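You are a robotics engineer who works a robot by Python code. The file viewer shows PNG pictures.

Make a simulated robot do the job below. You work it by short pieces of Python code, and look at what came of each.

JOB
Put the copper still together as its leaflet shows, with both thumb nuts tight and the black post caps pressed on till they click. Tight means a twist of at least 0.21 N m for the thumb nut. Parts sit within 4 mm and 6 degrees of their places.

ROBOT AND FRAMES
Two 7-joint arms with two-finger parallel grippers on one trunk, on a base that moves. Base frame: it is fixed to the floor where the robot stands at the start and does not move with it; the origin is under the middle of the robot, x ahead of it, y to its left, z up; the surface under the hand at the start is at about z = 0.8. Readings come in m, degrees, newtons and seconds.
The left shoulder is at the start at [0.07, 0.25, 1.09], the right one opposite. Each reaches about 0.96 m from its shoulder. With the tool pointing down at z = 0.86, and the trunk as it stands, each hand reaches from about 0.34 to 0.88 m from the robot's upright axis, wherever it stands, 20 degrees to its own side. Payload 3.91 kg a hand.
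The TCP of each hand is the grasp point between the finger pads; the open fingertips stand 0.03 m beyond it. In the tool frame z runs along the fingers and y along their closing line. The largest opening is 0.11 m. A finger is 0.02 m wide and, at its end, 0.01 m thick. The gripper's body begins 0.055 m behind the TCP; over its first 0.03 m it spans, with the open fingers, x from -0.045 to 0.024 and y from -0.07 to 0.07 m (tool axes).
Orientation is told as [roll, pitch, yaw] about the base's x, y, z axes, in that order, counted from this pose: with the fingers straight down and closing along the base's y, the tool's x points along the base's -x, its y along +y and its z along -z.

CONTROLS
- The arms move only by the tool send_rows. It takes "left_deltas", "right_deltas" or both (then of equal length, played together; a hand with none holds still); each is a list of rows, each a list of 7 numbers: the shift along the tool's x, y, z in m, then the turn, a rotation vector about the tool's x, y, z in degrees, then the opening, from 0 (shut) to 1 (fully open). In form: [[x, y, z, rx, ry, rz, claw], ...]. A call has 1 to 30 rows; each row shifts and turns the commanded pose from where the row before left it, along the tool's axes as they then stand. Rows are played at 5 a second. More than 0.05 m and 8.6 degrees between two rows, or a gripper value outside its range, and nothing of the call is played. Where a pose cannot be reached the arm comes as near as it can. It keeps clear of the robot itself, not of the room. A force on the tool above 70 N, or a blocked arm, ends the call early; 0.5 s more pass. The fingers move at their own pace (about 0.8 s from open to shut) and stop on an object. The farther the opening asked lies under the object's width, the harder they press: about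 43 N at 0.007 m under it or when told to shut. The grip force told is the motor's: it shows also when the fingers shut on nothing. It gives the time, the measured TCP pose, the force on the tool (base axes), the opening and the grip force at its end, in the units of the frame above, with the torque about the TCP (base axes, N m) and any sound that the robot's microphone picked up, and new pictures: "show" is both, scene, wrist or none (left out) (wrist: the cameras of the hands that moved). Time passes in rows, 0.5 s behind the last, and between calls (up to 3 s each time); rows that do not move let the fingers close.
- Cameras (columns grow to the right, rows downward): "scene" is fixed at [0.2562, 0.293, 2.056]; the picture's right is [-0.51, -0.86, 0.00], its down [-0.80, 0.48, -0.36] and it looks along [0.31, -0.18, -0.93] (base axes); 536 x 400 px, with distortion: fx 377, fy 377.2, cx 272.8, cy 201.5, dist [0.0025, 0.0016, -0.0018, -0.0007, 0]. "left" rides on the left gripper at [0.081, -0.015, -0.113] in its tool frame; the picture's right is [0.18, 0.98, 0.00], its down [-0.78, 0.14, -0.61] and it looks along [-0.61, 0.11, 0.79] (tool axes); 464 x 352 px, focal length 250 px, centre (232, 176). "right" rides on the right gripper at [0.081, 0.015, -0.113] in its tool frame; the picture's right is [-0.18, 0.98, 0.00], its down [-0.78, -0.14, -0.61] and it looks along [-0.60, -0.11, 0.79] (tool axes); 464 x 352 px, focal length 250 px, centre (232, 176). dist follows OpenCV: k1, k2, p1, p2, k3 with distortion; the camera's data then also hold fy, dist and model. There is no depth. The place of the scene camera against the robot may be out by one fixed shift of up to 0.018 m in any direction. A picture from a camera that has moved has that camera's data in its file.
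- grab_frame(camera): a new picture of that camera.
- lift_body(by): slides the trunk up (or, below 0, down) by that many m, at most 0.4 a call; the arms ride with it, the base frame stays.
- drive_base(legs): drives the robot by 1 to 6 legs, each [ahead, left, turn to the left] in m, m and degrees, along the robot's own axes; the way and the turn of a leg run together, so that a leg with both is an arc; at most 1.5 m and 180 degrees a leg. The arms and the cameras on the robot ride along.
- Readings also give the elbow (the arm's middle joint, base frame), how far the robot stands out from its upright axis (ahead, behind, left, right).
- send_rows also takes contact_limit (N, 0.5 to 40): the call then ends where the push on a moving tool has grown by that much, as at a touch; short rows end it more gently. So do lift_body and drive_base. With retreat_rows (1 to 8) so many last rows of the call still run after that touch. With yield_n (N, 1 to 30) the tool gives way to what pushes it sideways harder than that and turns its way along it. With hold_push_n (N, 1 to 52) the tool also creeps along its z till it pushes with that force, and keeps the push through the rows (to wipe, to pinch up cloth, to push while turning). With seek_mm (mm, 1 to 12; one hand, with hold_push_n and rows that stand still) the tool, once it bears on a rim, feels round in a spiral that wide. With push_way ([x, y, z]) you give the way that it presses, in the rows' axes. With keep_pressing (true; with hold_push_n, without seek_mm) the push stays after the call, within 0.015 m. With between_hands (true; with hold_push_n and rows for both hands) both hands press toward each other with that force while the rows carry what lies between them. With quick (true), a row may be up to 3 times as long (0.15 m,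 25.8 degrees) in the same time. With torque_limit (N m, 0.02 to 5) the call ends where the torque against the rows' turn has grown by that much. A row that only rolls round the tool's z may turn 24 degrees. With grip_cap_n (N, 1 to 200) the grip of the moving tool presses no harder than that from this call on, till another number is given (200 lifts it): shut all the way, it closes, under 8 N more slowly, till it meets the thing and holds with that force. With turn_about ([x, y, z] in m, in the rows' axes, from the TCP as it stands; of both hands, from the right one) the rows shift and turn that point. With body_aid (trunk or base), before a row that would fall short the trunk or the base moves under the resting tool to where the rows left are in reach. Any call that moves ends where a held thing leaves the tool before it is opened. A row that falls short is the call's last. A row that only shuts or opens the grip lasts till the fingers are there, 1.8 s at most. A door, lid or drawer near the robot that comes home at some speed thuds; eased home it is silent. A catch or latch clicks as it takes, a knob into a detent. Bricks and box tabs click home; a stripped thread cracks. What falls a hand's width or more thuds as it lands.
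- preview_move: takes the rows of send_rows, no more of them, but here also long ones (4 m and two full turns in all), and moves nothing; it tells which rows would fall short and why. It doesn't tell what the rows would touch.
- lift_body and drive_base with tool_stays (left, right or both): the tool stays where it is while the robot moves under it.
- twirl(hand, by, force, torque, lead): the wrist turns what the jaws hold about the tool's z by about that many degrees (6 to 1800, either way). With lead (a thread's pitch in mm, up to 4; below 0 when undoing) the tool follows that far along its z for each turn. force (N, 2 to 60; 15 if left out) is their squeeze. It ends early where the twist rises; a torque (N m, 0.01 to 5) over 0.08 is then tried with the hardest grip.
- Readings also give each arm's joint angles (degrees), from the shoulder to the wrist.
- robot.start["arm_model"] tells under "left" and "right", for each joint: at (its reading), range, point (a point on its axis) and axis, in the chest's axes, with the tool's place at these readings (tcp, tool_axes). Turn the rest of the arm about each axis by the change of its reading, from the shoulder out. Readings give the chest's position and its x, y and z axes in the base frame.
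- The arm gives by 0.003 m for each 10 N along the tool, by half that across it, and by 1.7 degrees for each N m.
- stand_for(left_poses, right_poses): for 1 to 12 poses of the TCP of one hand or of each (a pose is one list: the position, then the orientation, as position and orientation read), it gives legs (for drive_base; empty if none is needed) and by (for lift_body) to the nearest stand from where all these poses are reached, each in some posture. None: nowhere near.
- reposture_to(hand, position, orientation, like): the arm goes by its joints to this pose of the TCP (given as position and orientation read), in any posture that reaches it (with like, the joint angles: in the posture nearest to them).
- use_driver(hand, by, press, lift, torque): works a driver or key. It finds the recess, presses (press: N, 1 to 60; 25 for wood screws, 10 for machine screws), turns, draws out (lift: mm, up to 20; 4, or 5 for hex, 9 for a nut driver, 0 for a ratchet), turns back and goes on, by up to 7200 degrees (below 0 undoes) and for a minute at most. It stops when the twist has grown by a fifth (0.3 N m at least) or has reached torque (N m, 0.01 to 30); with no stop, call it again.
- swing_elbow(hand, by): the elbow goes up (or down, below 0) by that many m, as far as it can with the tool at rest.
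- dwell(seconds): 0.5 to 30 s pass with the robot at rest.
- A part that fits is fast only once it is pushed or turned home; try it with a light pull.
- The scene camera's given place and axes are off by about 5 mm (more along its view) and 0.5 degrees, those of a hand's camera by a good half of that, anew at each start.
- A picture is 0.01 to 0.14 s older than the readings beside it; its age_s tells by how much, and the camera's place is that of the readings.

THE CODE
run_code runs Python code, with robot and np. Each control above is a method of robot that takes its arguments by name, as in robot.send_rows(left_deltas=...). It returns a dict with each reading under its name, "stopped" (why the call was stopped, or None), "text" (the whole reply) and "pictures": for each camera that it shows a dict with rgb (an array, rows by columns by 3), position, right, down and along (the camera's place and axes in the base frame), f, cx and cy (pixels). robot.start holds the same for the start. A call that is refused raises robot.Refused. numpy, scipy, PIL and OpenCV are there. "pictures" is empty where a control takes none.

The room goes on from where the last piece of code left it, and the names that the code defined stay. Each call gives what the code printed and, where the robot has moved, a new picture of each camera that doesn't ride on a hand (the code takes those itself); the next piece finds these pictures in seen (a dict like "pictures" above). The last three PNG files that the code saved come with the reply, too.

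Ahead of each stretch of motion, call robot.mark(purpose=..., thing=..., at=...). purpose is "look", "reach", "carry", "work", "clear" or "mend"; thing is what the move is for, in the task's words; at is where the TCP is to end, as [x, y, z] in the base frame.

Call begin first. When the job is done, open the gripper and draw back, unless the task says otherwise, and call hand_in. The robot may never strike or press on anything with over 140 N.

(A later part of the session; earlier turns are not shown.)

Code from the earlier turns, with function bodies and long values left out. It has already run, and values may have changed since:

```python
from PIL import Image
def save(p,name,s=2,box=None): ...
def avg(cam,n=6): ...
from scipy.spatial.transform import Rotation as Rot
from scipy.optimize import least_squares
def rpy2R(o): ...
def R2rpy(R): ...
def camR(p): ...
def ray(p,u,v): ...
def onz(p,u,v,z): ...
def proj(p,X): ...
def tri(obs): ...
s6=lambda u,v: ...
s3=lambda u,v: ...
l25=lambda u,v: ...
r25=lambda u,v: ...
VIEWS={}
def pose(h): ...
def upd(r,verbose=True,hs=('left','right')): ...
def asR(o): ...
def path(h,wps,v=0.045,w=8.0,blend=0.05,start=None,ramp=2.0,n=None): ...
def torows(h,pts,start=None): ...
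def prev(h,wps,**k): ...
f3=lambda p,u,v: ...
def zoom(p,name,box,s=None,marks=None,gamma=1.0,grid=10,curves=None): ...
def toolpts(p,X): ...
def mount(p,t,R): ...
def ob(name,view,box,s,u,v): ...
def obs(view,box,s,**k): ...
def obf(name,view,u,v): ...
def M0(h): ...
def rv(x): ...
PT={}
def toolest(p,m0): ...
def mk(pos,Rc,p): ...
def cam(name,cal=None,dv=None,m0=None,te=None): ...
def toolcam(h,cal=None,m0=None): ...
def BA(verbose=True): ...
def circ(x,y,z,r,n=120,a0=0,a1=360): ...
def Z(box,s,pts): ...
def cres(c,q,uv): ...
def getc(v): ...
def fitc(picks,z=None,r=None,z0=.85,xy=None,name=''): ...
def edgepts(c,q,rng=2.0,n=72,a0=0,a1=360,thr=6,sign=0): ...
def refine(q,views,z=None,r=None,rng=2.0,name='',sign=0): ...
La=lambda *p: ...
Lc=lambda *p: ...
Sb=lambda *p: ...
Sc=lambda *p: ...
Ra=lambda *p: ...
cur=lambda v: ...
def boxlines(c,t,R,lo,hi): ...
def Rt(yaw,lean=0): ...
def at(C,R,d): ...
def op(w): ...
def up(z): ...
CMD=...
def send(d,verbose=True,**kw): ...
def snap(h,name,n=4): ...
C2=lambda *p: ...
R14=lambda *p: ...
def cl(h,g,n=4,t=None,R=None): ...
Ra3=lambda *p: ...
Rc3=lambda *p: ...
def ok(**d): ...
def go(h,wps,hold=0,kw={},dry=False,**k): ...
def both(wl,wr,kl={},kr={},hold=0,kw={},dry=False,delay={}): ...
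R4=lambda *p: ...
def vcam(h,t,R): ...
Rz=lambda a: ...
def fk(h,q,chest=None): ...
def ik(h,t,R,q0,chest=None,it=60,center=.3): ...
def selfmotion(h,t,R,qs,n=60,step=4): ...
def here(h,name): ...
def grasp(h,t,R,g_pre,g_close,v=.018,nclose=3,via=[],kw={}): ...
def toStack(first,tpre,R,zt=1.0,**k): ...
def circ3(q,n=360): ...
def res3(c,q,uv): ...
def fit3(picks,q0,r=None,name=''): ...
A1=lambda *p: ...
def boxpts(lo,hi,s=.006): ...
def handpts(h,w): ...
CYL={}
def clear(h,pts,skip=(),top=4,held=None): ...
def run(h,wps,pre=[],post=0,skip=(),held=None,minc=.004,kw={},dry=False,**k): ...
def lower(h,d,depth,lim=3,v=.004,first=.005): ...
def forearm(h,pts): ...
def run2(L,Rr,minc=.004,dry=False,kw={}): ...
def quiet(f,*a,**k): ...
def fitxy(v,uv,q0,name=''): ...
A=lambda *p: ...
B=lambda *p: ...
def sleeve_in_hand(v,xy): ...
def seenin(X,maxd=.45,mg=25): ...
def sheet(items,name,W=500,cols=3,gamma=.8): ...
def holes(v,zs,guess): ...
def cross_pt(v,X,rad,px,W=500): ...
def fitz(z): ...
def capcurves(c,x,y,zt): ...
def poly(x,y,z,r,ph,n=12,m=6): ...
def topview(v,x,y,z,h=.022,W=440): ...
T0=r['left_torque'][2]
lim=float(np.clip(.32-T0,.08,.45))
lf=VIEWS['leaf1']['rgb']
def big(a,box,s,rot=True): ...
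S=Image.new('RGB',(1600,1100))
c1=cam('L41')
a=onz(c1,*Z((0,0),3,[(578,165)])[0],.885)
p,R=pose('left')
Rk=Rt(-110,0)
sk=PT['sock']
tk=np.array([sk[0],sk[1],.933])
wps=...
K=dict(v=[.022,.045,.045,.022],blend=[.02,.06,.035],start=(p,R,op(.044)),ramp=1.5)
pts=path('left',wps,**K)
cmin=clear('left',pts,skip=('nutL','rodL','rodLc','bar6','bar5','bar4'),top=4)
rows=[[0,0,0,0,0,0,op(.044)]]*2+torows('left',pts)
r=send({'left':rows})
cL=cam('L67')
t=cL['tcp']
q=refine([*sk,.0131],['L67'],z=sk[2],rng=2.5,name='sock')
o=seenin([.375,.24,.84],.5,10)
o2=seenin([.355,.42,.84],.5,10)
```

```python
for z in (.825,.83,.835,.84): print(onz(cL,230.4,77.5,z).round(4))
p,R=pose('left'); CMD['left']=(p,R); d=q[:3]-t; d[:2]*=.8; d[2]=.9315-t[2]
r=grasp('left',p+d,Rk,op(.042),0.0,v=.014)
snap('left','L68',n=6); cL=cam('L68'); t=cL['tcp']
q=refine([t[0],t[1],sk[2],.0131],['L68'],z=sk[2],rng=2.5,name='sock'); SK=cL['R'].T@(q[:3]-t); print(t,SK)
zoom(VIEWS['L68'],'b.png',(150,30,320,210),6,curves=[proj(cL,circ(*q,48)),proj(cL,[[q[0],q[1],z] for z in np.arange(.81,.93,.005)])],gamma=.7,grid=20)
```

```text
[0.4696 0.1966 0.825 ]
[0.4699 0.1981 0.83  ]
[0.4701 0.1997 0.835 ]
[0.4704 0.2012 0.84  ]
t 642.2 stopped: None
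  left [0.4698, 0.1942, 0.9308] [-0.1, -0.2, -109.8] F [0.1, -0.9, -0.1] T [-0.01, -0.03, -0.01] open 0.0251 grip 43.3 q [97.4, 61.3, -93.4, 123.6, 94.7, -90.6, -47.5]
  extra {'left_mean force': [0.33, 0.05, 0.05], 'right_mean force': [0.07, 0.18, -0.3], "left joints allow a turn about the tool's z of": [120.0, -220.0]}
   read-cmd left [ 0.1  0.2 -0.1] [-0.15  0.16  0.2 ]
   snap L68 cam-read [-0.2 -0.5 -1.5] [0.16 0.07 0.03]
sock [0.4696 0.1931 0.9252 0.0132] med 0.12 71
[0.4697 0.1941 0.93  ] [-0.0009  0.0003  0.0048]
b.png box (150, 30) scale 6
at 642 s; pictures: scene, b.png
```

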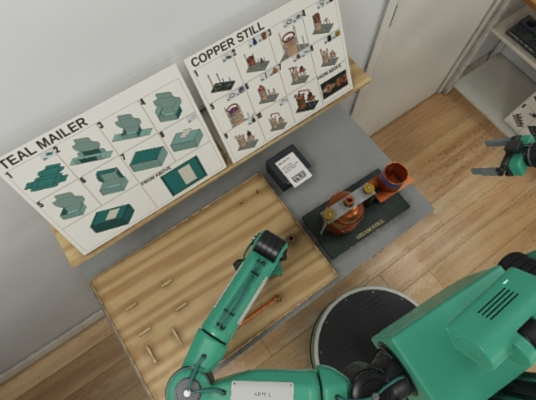

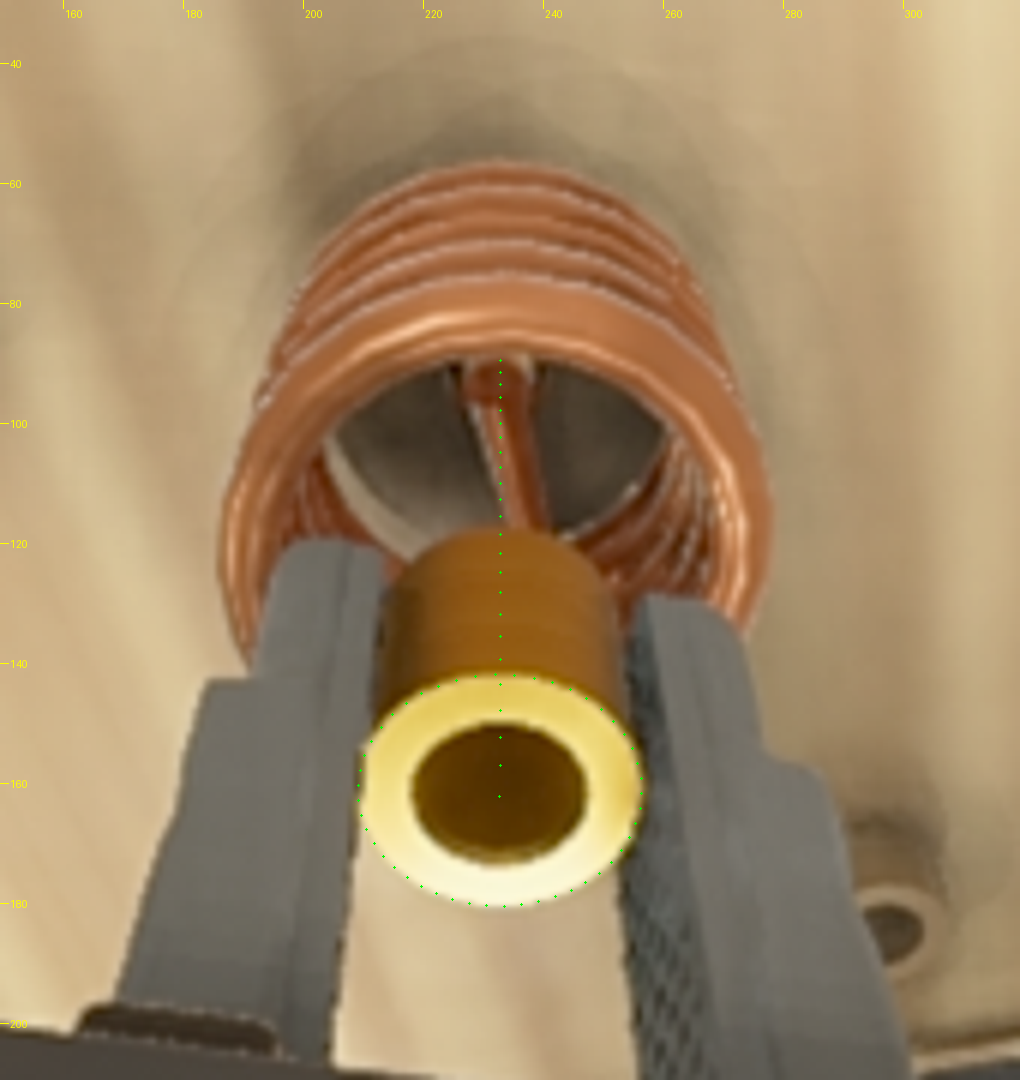

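```python
for z in (.815,.82,.825,.83): x=onz(cL,232.7,56.3,z); print(z,np.linalg.norm((x-q[:3])[:2]).round(4))
x=onz(cL,232.7,74.5,.875); print(np.linalg.norm((x-q[:3])[:2]).round(4))
CYL.pop('coil'); CYL.pop('coiltop')
heldc=np.concatenate([circ(0,0,z,.031,20) for z in (.045,.08,.112)]+[circ(0,0,.123,.004,6)])
p,R=pose('left'); Rk2=Rt(-112.1,0); cup=np.array([.4957,-.2661,0]); tq=cup-np.r_[(Rk2@SK)[:2],0]
wps=[(p+[0,0,.05],R),((.472,.15,1.17),R),((.48,.03,1.215),Rk2),((.492,-.2,1.21),Rk2),((tq[0],tq[1],1.19),Rk2),((tq[0],tq[1],1.135),Rk2)]
K=dict(v=[.02,.045,.045,.045,.035,.016],blend=[.02,.06,.06,.04,.018],ramp=1.5)
pts=path('left',wps,**K); cmin=clear('left',[(a,b,op(.026)) for a,b,g in pts],held=heldc,skip=('cond',),top=4); forearm('left',pts)
rows=torows('left',pts); print(len(rows)); ok(left=rows+[[0,0,.04,0,0,0,0]]*2); assert cmin>.018
robot.mark(purpose='carry',thing='coil',at=[float(tq[0]),float(tq[1]),1.057])
r=send({'left':rows})
snap('left','L69',n=8); snap('right','R65',n=8); cL=cam('L69'); c=cam('R65'); t=cL['tcp']; print(t,R2rpy(cL['R']))
axis=np.array([t+cL['R']@(SK*[1,1,0]+[0,0,d]) for d in np.arange(.005,.126,.005)])
zoom(VIEWS['L69'],'b.png',(150,20,320,200),6,curves=[proj(cL,circ(.4957,-.2661,1.015,.037,90)),proj(cL,axis)],gamma=.7,grid=20)
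zoom(VIEWS['R65'],'a.png',(320,110,430,220),9,curves=[proj(c,circ(.4957,-.2661,1.015,.037,40)),proj(c,axis)],gamma=.8,grid=20)
```

```text
0.815 0.0296
0.82 0.0307
0.825 0.0319
0.83 0.0331
0.0328
clearance left [('neck', 37, 'held', 13), ('nutR', 41, 'held', 15), ('rodR', 42, 'held', 14), ('nutL', 43, 'held', 10)]
forearm left 154 ('bar6', 0) end q [120.  -8. -91.  70. 119. -95. -33.] elbow [0.41 0.09 1.28]
22
t 647.1 stopped: None
  left [0.4972, -0.2669, 1.1323] [-0.2, 0.2, -112.2] F [0.8, 0.4, -1.7] T [-0.06, -0.02, -0.02] open 0.0251 grip 43.2 q [121.4, -8.5, -92.9, 70.3, 121.6, -93.6, -33.2]
  extra {"left joints allow a turn about the tool's z of": [140.0, -180.0]}
   read-cmd left [ 3.6 -0.9 -1.6] [0.11 0.27 0.1 ]
   snap L69 cam-read [-2.5 -0.4 -0.3] [ 0.03 -0.02  0.06]
   snap R65 cam-read [ 0.9 -0.6  0.7] [ 0.1  -0.13  0.04]
[ 0.496  -0.2671  1.1322] [  -0.1955    0.2222 -112.1646]
b.png box (150, 20) scale 6
a.png box (320, 110) scale 9
at 647 s; pictures: scene, b.png, a.png
```

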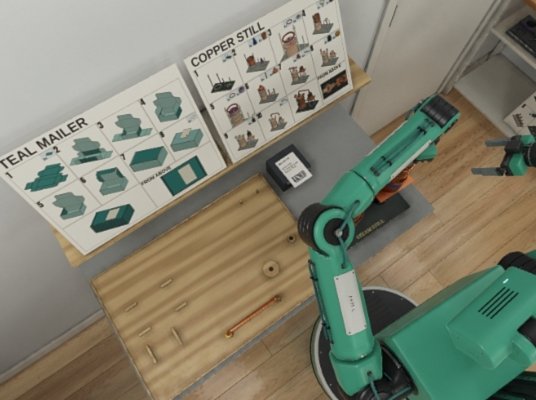

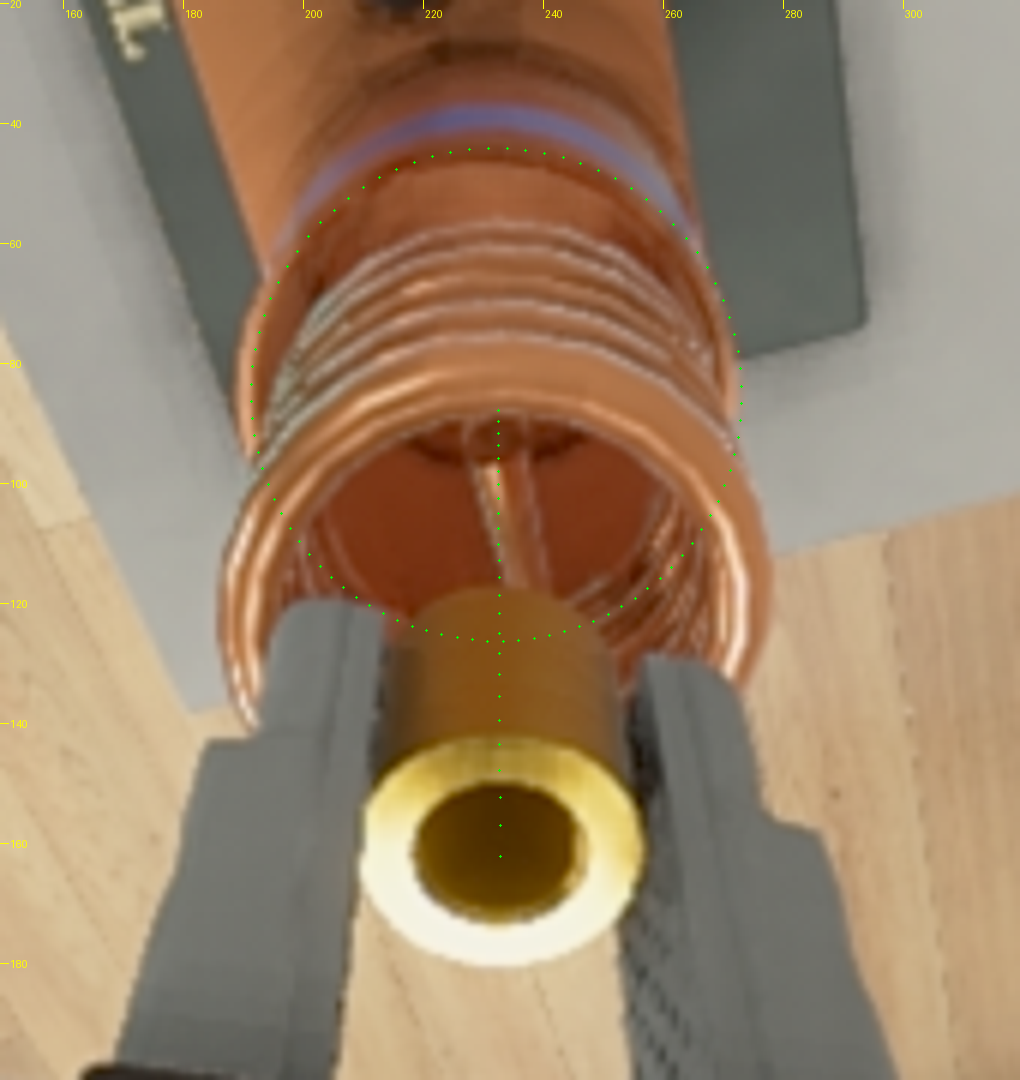

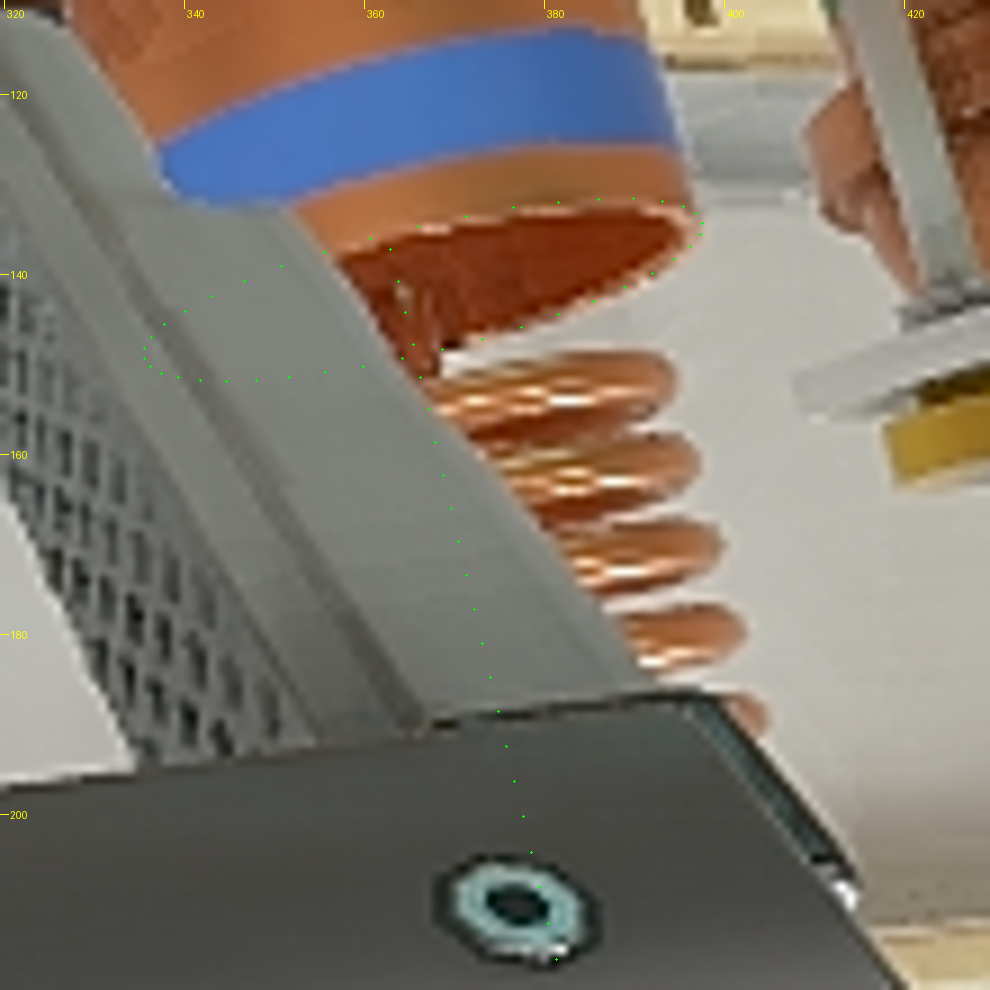

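```python
uv=Z((150,20),6,[(236,400),(241,345),(262,280),(247,450),(741,385),(737,340),(722,280)])
xy=fitxy('L69',np.array(uv),[.4957,-.2661,1.0135,.0375],'outer')
qi=refine([xy[0],xy[1],1.0135,.0345],[('L69',-10,170)],z=1.0135,r=.0345,rng=1.5,name='inner')
qb=refine([xy[0],xy[1],.993,.0375],[('L69',20,120)],z=None,r=.0375,rng=1.5,name='band') if False else None
tip=t+cL['R']@(SK*[1,1,0]+[0,0,.115]); print('tip',tip)
zoom(VIEWS['L69'],'b.png',(180,30,285,110),12,curves=[proj(cL,circ(*qi,90)),proj(cL,circ(*xy,1.0135,.0375,90))],gamma=.7,grid=20)
```

```text
outer [ 0.4951 -0.2637] rms 0.57
inner [ 0.4953 -0.262   1.0135  0.0345] med 0.28 53
tip [ 0.4957 -0.2675  1.0172]
b.png box (180, 30) scale 12
at 647 s; pictures: b.png
```

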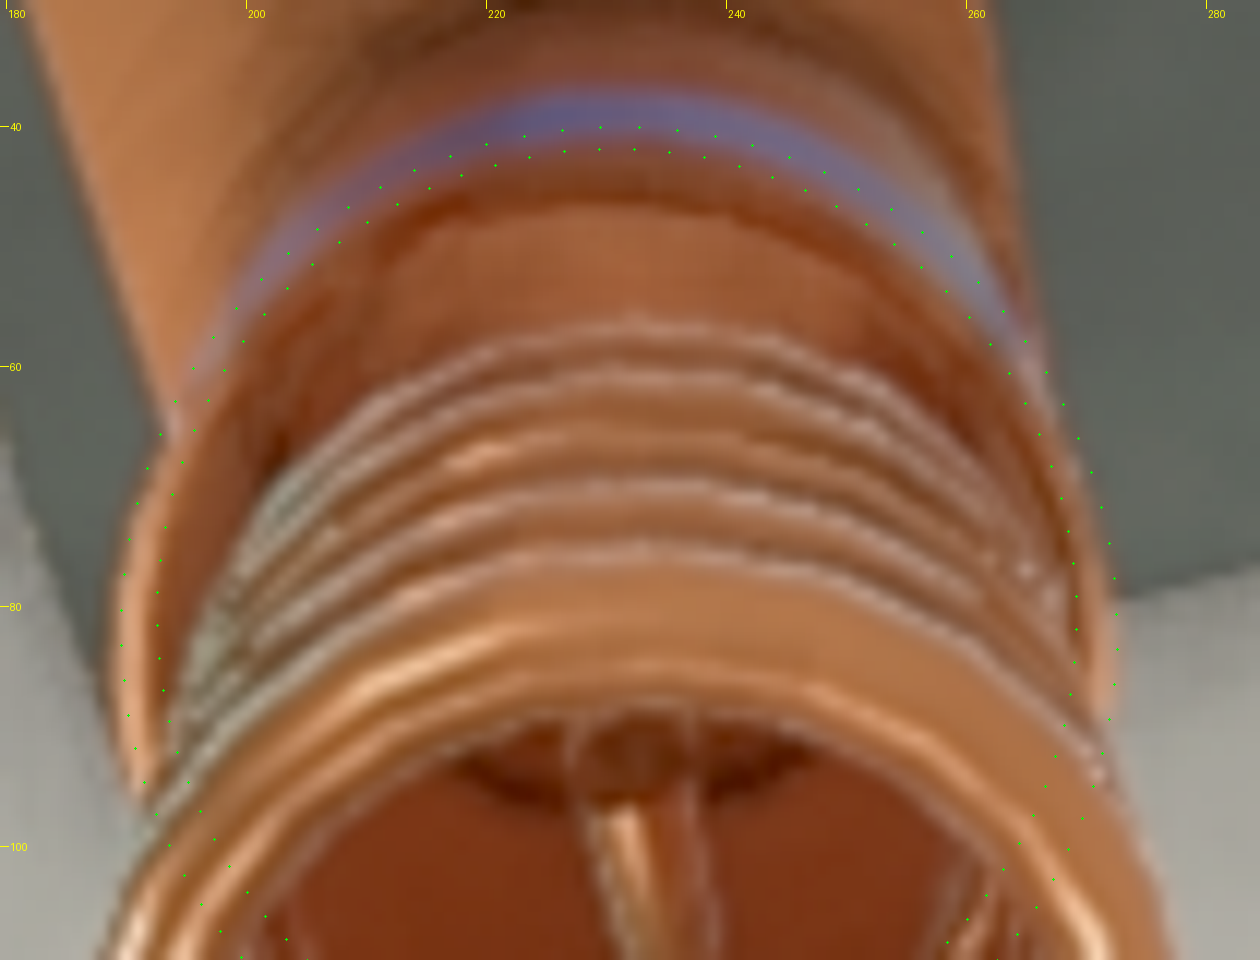

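```python
uv=Z((180,30),12,[(630,199),(470,210),(385,250),(150,640),(148,720),(1078,600),(1080,680),(800,228),(170,520)])
xy=fitxy('L69',np.array(uv),[.4957,-.2661,1.0135,.0345],'inner')
print('corr',(xy-tip[:2])*1e3)
zoom(VIEWS['L69'],'b.png',(180,30,285,110),12,curves=[proj(cL,circ(*xy,1.0135,.0345,90)),proj(cL,circ(*xy,1.0135,.0375,90))],gamma=.7,grid=20)
```

```text
inner [ 0.4944 -0.2644] rms 0.68
corr [-1.3196  3.1239]
b.png box (180, 30) scale 12
at 647 s; pictures: b.png
```

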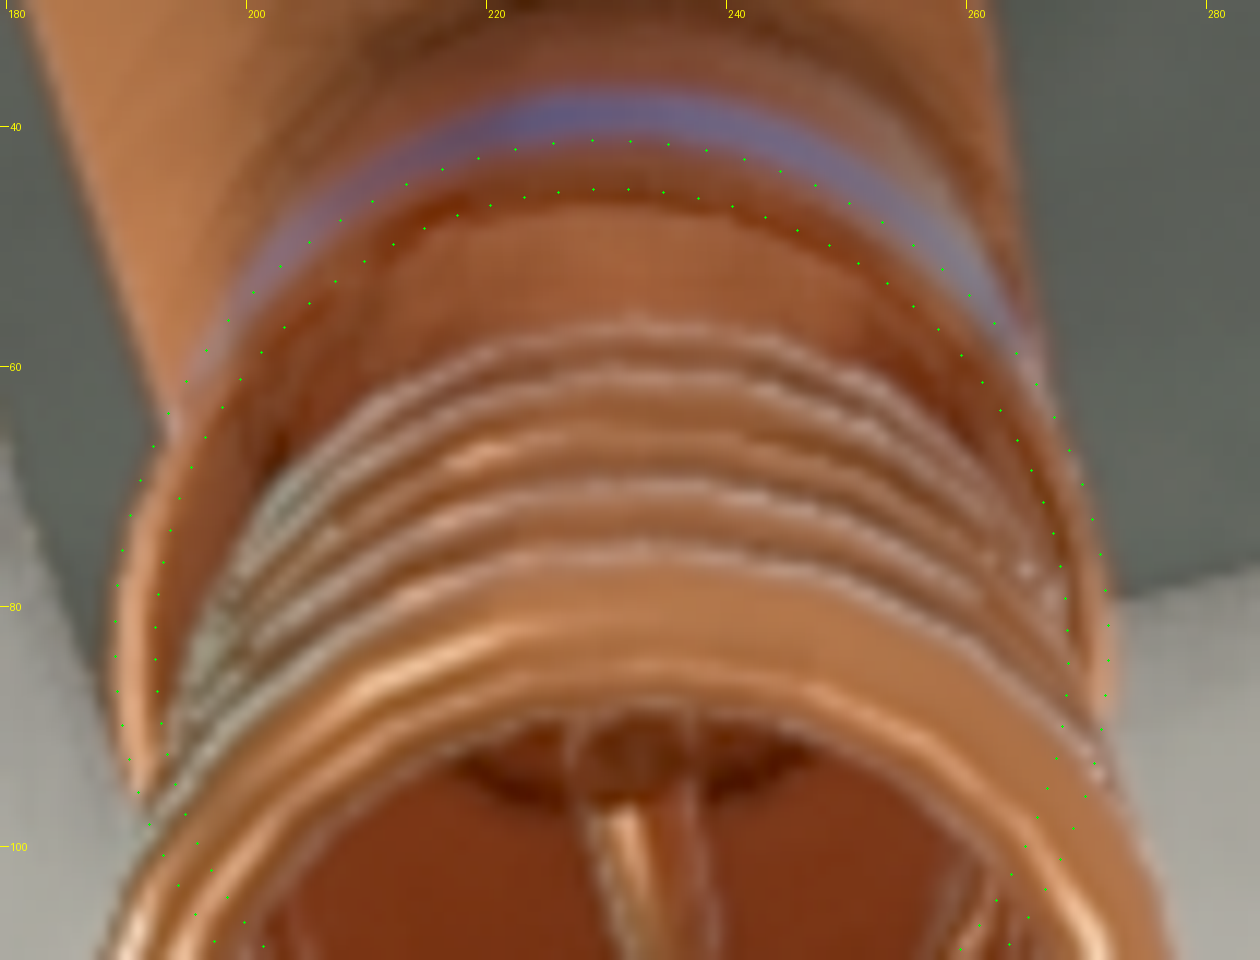

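```python
p,R=pose('left'); CMD['left']=(p,R); d=np.array([-.0010,.0015,0])
r=go('left',[(p+d+[0,0,-.004],R),(p+d+[0,0,-.088],R)],v=.0045,ramp=1,blend=0,kw=dict(contact_limit=4)); print('moved',((pose('left')[0]-p)*1e3).round(1))
snap('left','L70',n=8); snap('right','R66',n=8); cL=cam('L70'); c=cam('R66'); t=cL['tcp']; print(t,R2rpy(cL['R']))
axis=np.array([t+cL['R']@(SK*[1,1,0]+[0,0,d]) for d in np.arange(.005,.126,.005)])
zoom(VIEWS['L70'],'b.png',(150,30,320,210),6,curves=[proj(cL,circ(.4957,-.2661,1.015,.037,90)),proj(cL,axis)],gamma=.7,grid=20)
zoom(VIEWS['R66'],'a.png',(290,40,430,200),7,curves=[proj(c,axis)],gamma=.8,grid=20)
```

```text
t 651.6 stopped: stopped in row 20 (left hand): the force on the tool changed by as much as was asked; the commanded pose now lies on the row's line, as far along as the tool got
  left [0.4925, -0.2673, 1.0532] [0.0, 0.3, -112.2] F [1.1, -0.8, -1.6] T [-0.07, -0.13, -0.01] open 0.0251 grip 42.9 q [115.9, -7.3, -96.3, 77.6, 116.9, -86.8, -29.4]
  extra {"left joints allow a turn about the tool's z of": [140.0, -190.0], 'stopped in row 20 (left hand)': "the force on the tool changed by as much as was asked; the commanded pose now lies on the row's line, as far along as the tool got"}
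   read-cmd left [-3.7 -1.9  8.9] [ 0.02 -0.22 -0.  ]
moved [ -4.7  -0.4 -79.1]
   snap L70 cam-read [0.4 1.6 1.6] [-0.03 -0.06 -0.09]
   snap R66 cam-read [ 0.9 -0.4  0.8] [ 0.04 -0.15 -0.03]
[ 0.4927 -0.2665  1.054 ] [   0.0387    0.2946 -112.2524]
b.png box (150, 30) scale 6
a.png box (290, 40) scale 7
at 652 s; pictures: scene, b.png, a.png
```

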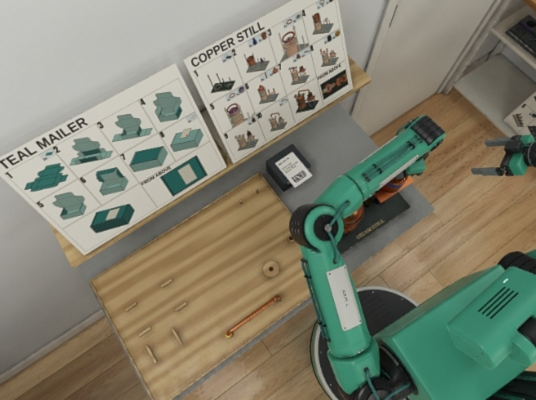

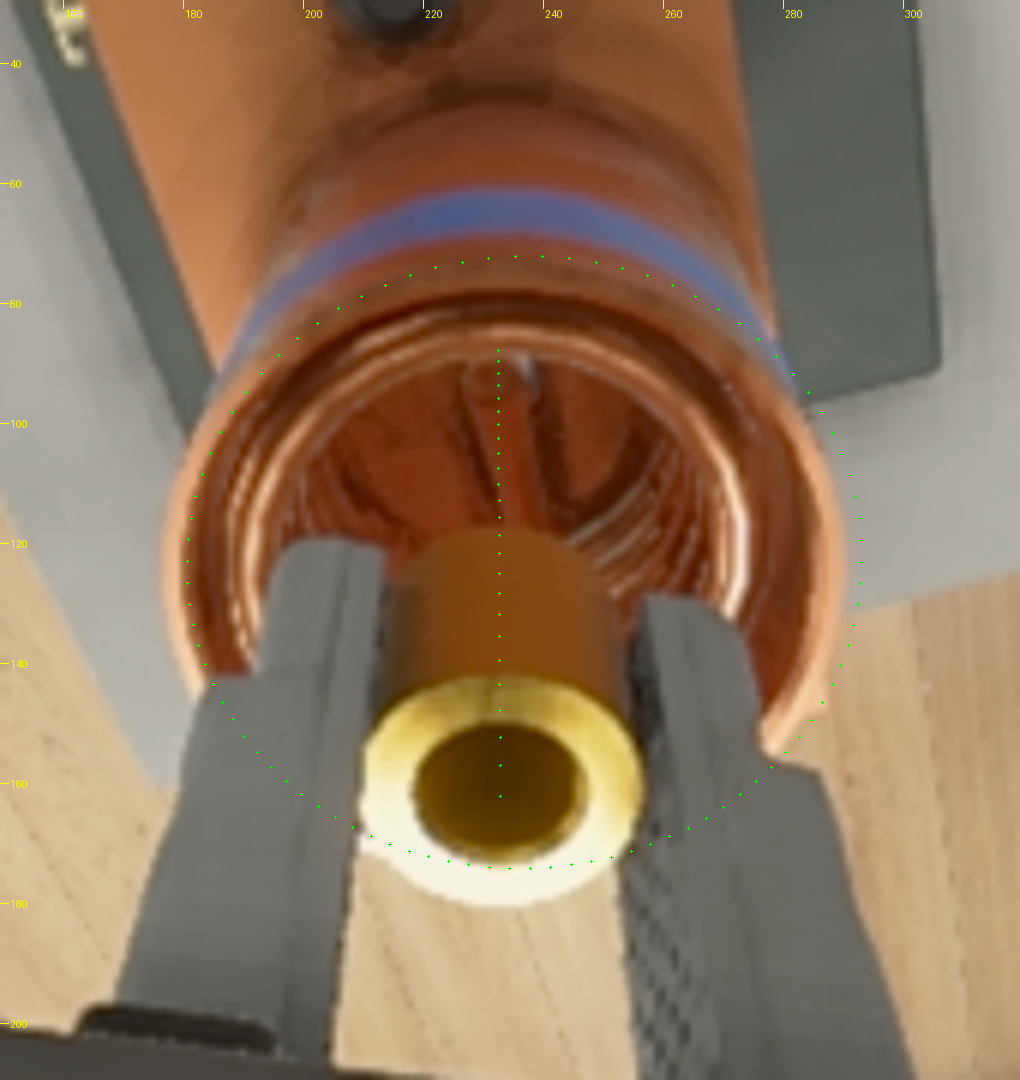

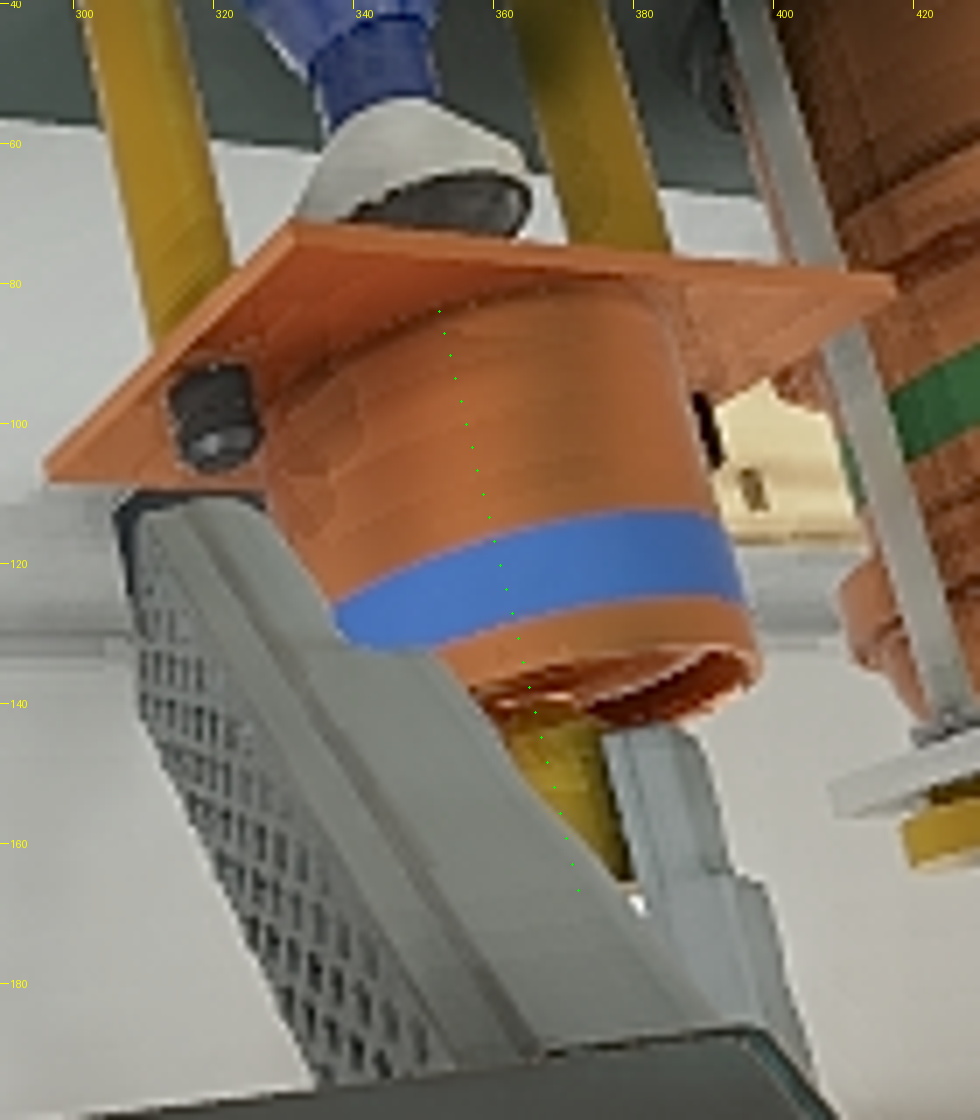

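```python
XA=[.375,.24,.84]; XB=[.355,.42,.84]
tA,e=tri([cross_pt('R2',XA,.05,(166,243)),cross_pt('R1',XA,.05,(168,243)),cross_pt('L67',XA,.05,(297,317))]); print(tA,e)
qa=refine([*tA,.0115],['R2','R1','L67'],rng=2,name='ferrule A')
tB,e=tri([cross_pt('L9',XB,.05,(223,752)[0:1]+(252,)),cross_pt('L0',XB,.05,(182,262))]); print(tB,e)
qb=refine([*tB,.0115],['L9','L0'],r=qa[3],rng=2,name='ferrule B')
print(np.linalg.norm((qa-qb)[:2]),np.degrees(np.arctan2(*(qb-qa)[1::-1])),np.hypot(.4875-.4957,-.0802+.2661))
def pipecurve(a,b,h,rb=.018):
    a=np.array(a[:3]);b=np.array(b[:3]); u=np.r_[(b-a)[:2],0]; L=np.linalg.norm(u); u/=L; P=[]
    for z in np.arange(a[2]-.025,h-rb,.003): P.append([*a[:2],z])
    for th in np.linspace(0,np.pi/2,8): P.append(np.r_[a[:2],h-rb]+u*rb*(1-np.cos(th))+[0,0,rb*np.sin(th)])
    for s in np.arange(rb,L-rb,.005): P.append(np.r_[a[:2],h]+u*s)
    for th in np.linspace(0,np.pi/2,8): P.append(np.r_[b[:2],h-rb]-u*rb*(1-np.cos(th))+[0,0,rb*np.sin(th)])
    for z in np.arange(b[2]-.025,h-rb,.003): P.append([*b[:2],z])
    return np.array(P)
PC=pipecurve(qa,qb,.866)
ims=[]
for v,box in (('R2',(270,30,464,190)),('L9',(0,20,140,180)),('L67',(40,0,170,100))):
    c=cam(v); ims.append(zoom(VIEWS[v],None,box,4,curves=[proj(c,PC),proj(c,circ(*qa,30)),proj(c,circ(*qb,30))],gamma=.8,grid=20))
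S=Image.new('RGB',(1860,640)); x=0
for im in ims: S.paste(im,(x,0)); x+=im.width
S.save('a.png')
c=cam('L0'); zoom(VIEWS['L0'],'b.png',(180,0,360,60),8,curves=[proj(c,PC),proj(c,circ(*qa,20)),proj(c,circ(*qb,20))],gamma=.9,grid=20)
```

```text
[0.3771 0.225  0.8352] [array([ 0.6, -0.2]), array([ 0.1, -0.1]), array([0.5, 0.5])]
ferrule A [0.3791 0.2251 0.8347 0.0108] med 0.32 167
[0.3606 0.4097 0.8353] [array([-1.5, -1.6]), array([0.3, 0.8])]
ferrule B [0.3617 0.4106 0.836  0.0108] med 0.34 71
0.18631638592963828 95.3581681873247 0.18608076203627286
b.png box (180, 0) scale 8
at 652 s; pictures: a.png, b.png
```

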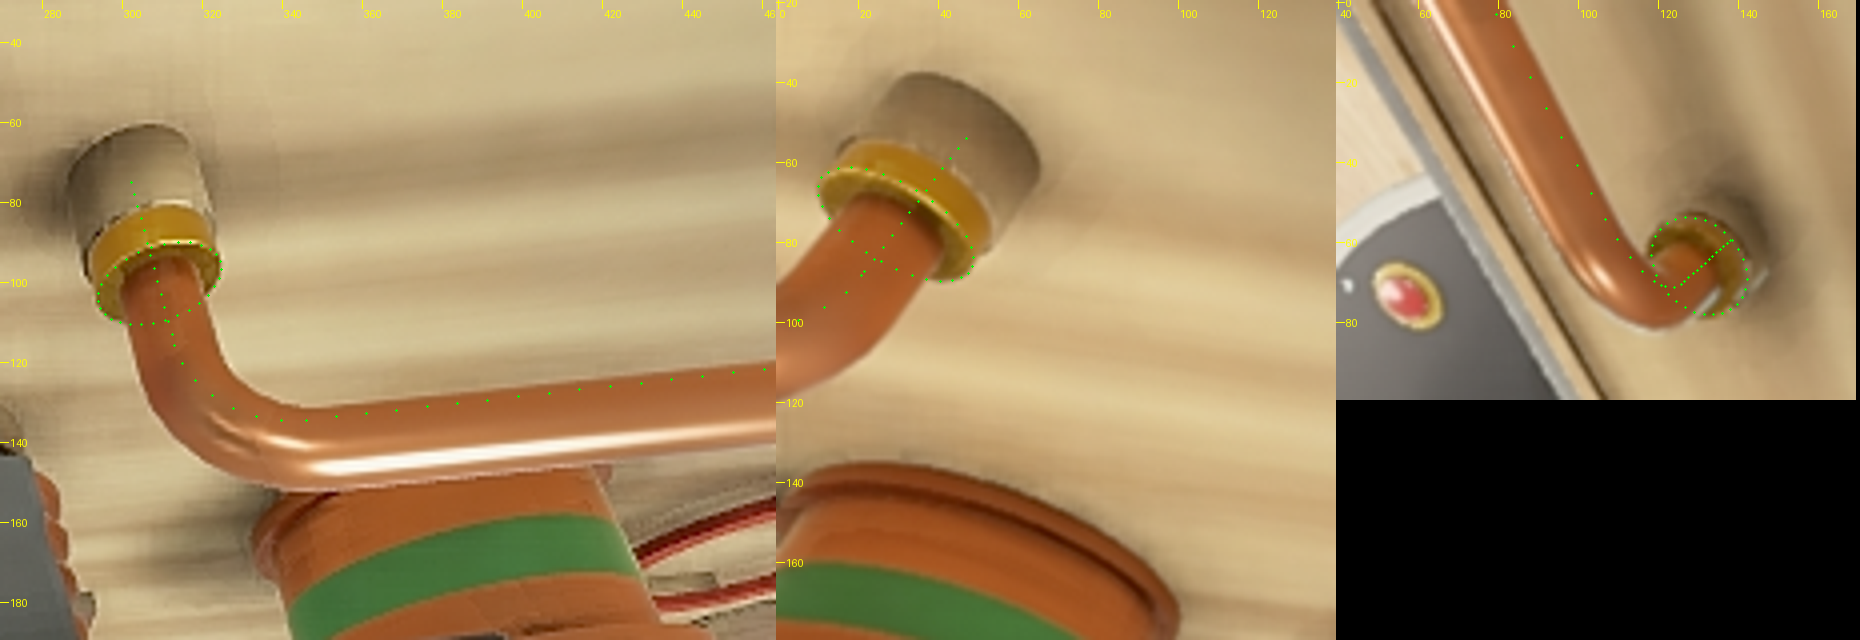

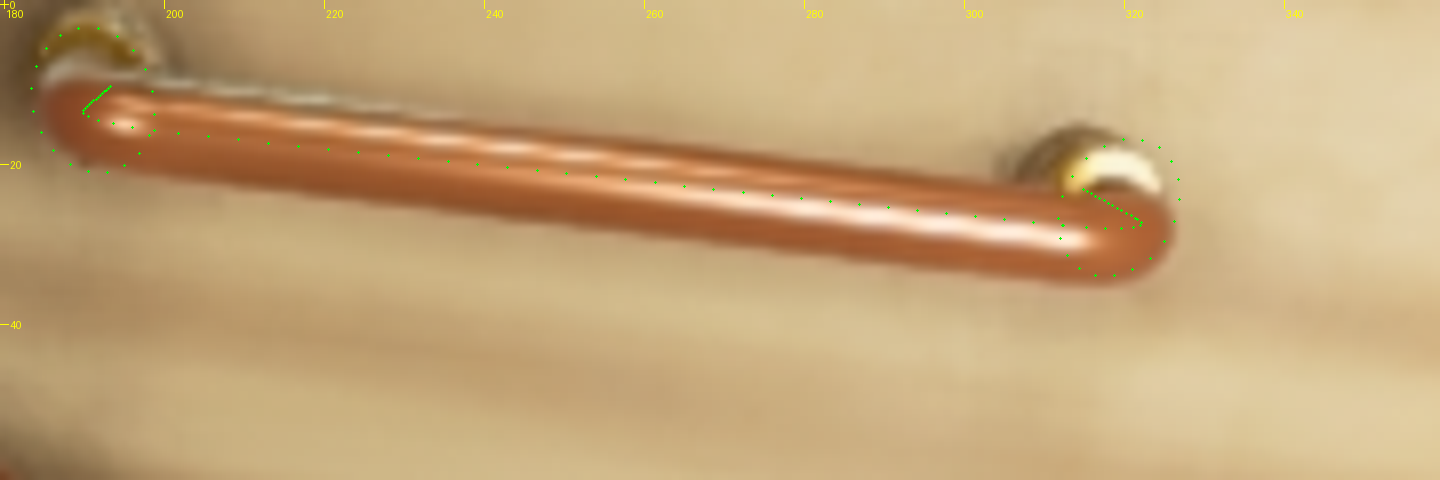

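```python
# silhouette points of the top tube
E={'R2':Z((270,30),4,[(330,407),(500,388),(770,362),(330,489),(500,474),(770,444)]),
   'L67':Z((40,0),4,[(1372-1336,0),(1420-1336,90),(1478-1336,195),(1447-1336,0),(1500-1336,105),(1550-1336,200)])[3:]+Z((40,0),4,[(1378-1336,0),(1430-1336,100),(1490-1336,205)])[:0],
   'L0':Z((180,0),8,[(300,112),(600,142),(1000,184),(300,197),(600,231),(1000,274)])}
def tubefit(E,r0=None):
    def f(x):
        a=np.array([x[0],.225,x[2]]); b=np.array([x[1],.4106,x[3]]); u=(b-a)/np.linalg.norm(b-a); out=[]
        for v,uv in E.items():
            c=cam(v)
            for w in uv:
                o,d=ray(c,*w); n=np.cross(d,u); n/=np.linalg.norm(n); out.append(abs((o-a)@n)-(r0 or x[4]))
        return np.r_[out,(x[2]-x[3])*.5]*1e3
    s=least_squares(f,[.378,.361,.872,.872,.0065],x_scale=.001); print(s.x.round(4),s.fun.round(1)); return s.x
E.pop('L67'); x=tubefit(E)
wa=refine([.379,.225,.808,.0122],[('R2',130,290),('R1',130,290)],z=.8085,rng=3,name='holder A foot'); wb=refine([.363,.411,.808,.0122],[('L9',60,220)],z=.8085,r=wa[3],rng=3,name='holder B foot')
PC=pipecurve([x[0],.225,.835],[x[1],.4106,.835],x[2]); ims=[]
for v,box in (('R2',(270,30,400,170)),('L9',(0,20,100,160)),('L67',(40,0,170,100))):
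    c=cam(v); ims.append(zoom(VIEWS[v],None,box,5,curves=[proj(c,PC),proj(c,circ(*wa,30)),proj(c,circ(*wb,30)),proj(c,circ(*wa[:2],.828,wa[3],30)),proj(c,circ(*wb[:2],.828,wa[3],30))],gamma=.8,grid=20))
S=Image.new('RGB',(1800,700)); xx=0
for im in ims: S.paste(im,(xx,0)); xx+=im.width
S.save('a.png')
```

```text
[0.3795 0.3628 0.8717 0.872  0.0065] [ 0.4  0.5  0.   0.1  0.5  0.3 -0.6 -0.3 -0.1 -0.5 -0.2 -0.1 -0.2]
holder A foot [0.3786 0.2248 0.8085 0.012 ] med 0.14 144
holder B foot [0.3637 0.4089 0.8085 0.012 ] med 0.07 72
at 652 s; pictures: a.png
```

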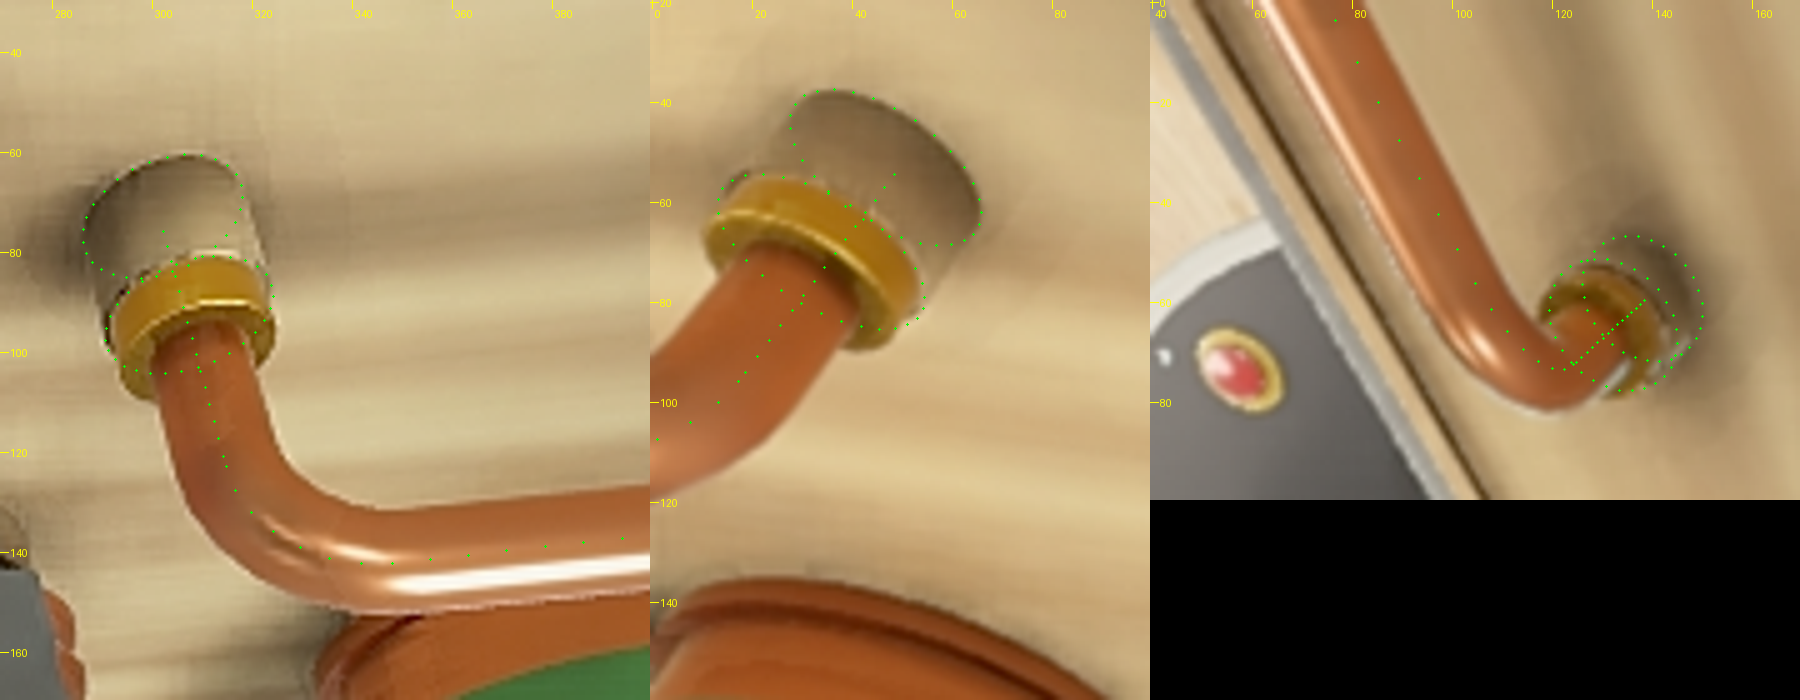

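```python
robot.mark(purpose='clear',thing='coil',at=[.494,-.266,1.10])
p,R=pose('left'); CMD['left']=(p,R)
r=send({'left':[[0,0,0,0,0,0,op(.046)]]*2})
snap('left','L71',n=8); cL=cam('L71'); t=cL['tcp']; print(t)
qk=refine([t[0],t[1],t[2]-.0048,.0132],['L71'],r=.0132,rng=2.5,name='sock'); qk2=refine([t[0],t[1],t[2]-.0048,.0132],['L71'],z=t[2]-.0048,rng=2.5,name='sock')
qi=refine([.494,-.266,1.0135,.0375],[('L71',150,200),('L71',-30,20)],z=1.0135,r=.0375,rng=2.5,name='rim outer')
zoom(VIEWS['L71'],'b.png',(150,30,320,210),6,curves=[proj(cL,circ(*qi,90)),proj(cL,circ(*qk2,40)),proj(cL,circ(*qi[:2],1.0135,.0345,90))],gamma=.7,grid=20)
```

```text
t 652.4 stopped: None
  left [0.492, -0.2673, 1.0533] [0.0, 0.3, -112.2] F [1.3, -0.8, 0.3] T [-0.02, 0.0, -0.02] open 0.0463 grip 0.2 q [115.9, -7.4, -96.3, 77.6, 117.0, -86.8, -29.4]
  extra {'left_mean force': [0.16, -0.11, -0.5], 'right_mean force': [0.08, -0.14, 0.15], "left joints allow a turn about the tool's z of": [140.0, -180.0]}
   read-cmd left [-0.5  0.   0.1] [0. 0. 0.]
   snap L71 cam-read [0.4 1.5 1.6] [ 0.01 -0.02 -0.09]
[ 0.4922 -0.2665  1.0541]
sock [ 0.4937 -0.2665  1.0496  0.0132] med 0.12 69
sock [ 0.4937 -0.2667  1.0493  0.0132] med 0.12 69
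rim outer [ 0.4945 -0.267   1.0135  0.0375] med 0.23 81
b.png box (150, 30) scale 6
at 652 s; pictures: scene, b.png
```

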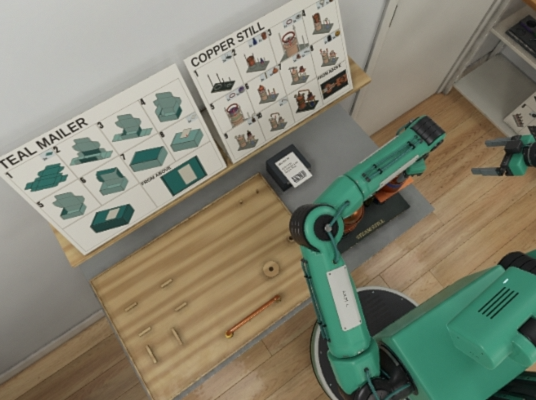

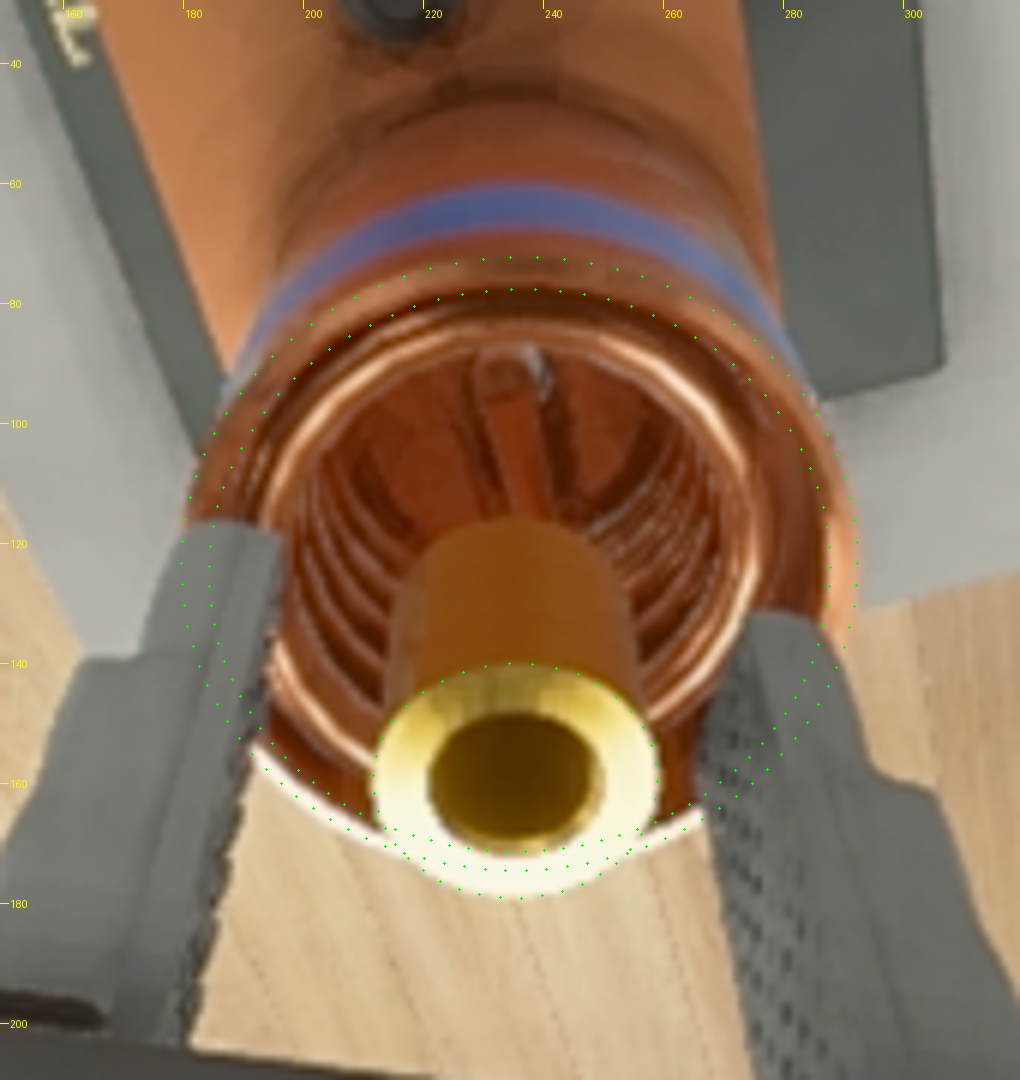

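```python
SO=np.array([.4949,-.2658,1.0493]); NK=np.array([.4876,-.0802,1.052])
CYL['sock']=(*SO[:2],.0135,1.0,1.05)
for k in ('pipeA','pipeB','pipeC'): CYL.pop(k,None)
A_=np.array([.379,.225,.872]); B_=np.array([.363,.410,.872]); up=(B_-A_)/np.linalg.norm(B_-A_); yp=np.degrees(np.arctan2(up[1],up[0]))-180
tk=(A_+B_)/2+.025*up+[0,0,.018]; Rk=Rt(yp,0); print(tk,yp)
p,R=pose('left')
wps=[(p+[0,0,.055],R,op(.046)),((.45,-.03,1.13),Rt(-102,0),op(.042)),((tk[0]+.005,tk[1]-.04,1.04),Rt(yp-2,0),op(.036)),((tk[0],tk[1],.965),Rk,op(.034)),((tk[0],tk[1],.925),Rk,op(.034))]
K=dict(v=[.025,.048,.048,.04,.018],blend=[.025,.08,.05,.02],ramp=1.5)
pts=path('left',wps,**K); cmin=clear('left',pts,top=4); forearm('left',pts)
rows=torows('left',pts); print(len(rows)); ok(left=rows+[[0,0,.036,0,0,0,.3]]); assert cmin>.008
robot.mark(purpose='reach',thing='bridge pipe',at=tk.tolist())
r=send({'left':rows})
snap('left','L72',n=8); snap('right','R67',n=8); cL=cam('L72'); c=cam('R67'); t=cL['tcp']; print(t)
PC=pipecurve([*A_[:2],.835],[*B_[:2],.835],.872)
zoom(VIEWS['L72'],'b.png',(150,0,330,220),5,curves=[proj(cL,PC),proj(cL,circ(*B_[:2],.835,.0108,30)),proj(cL,circ(*A_[:2],.835,.0108,30))],gamma=.8,grid=20)
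zoom(VIEWS['R67'],'a.png',(330,110,464,200),10,curves=[proj(c,circ(*SO,.0132,30)),proj(c,circ(*NK,.013,30))],gamma=.8,grid=20)
```

```text
[0.3688 0.3424 0.89  ] -85.05698928138646
clearance left [('sock', 9, 'fing', 1), ('cond', 14, 'fing', 0), ('nutL', 41, 'fing', 9), ('neck', 41, 'fing', 6)]
forearm left 151 ('sock', 0) end q [ 115.   92. -110.  133.   93.  -94.  -44.] elbow [0.08 0.57 1.09]
21
t 657.1 stopped: None
  left [0.3704, 0.3432, 0.9258] [-0.2, 0.0, -85.3] F [0.1, 1.2, -0.1] T [0.03, 0.04, -0.03] open 0.0349 grip 0.0 q [110.7, 91.6, -105.7, 132.6, 93.1, -94.2, -44.0]
  extra {"left joints allow a turn about the tool's z of": [120.0, -210.0]}
   read-cmd left [1.1 0.8 0.9] [-0.02  0.2  -0.24]
   snap L72 cam-read [-0.2  1.1 -1. ] [0.02 0.02 0.1 ]
   snap R67 cam-read [1.5 0.4 0.2] [-0.   -0.12  0.07]
[0.3703 0.3438 0.9253]
b.png box (150, 0) scale 5
a.png box (330, 110) scale 10
at 657 s; pictures: scene, b.png, a.png
```

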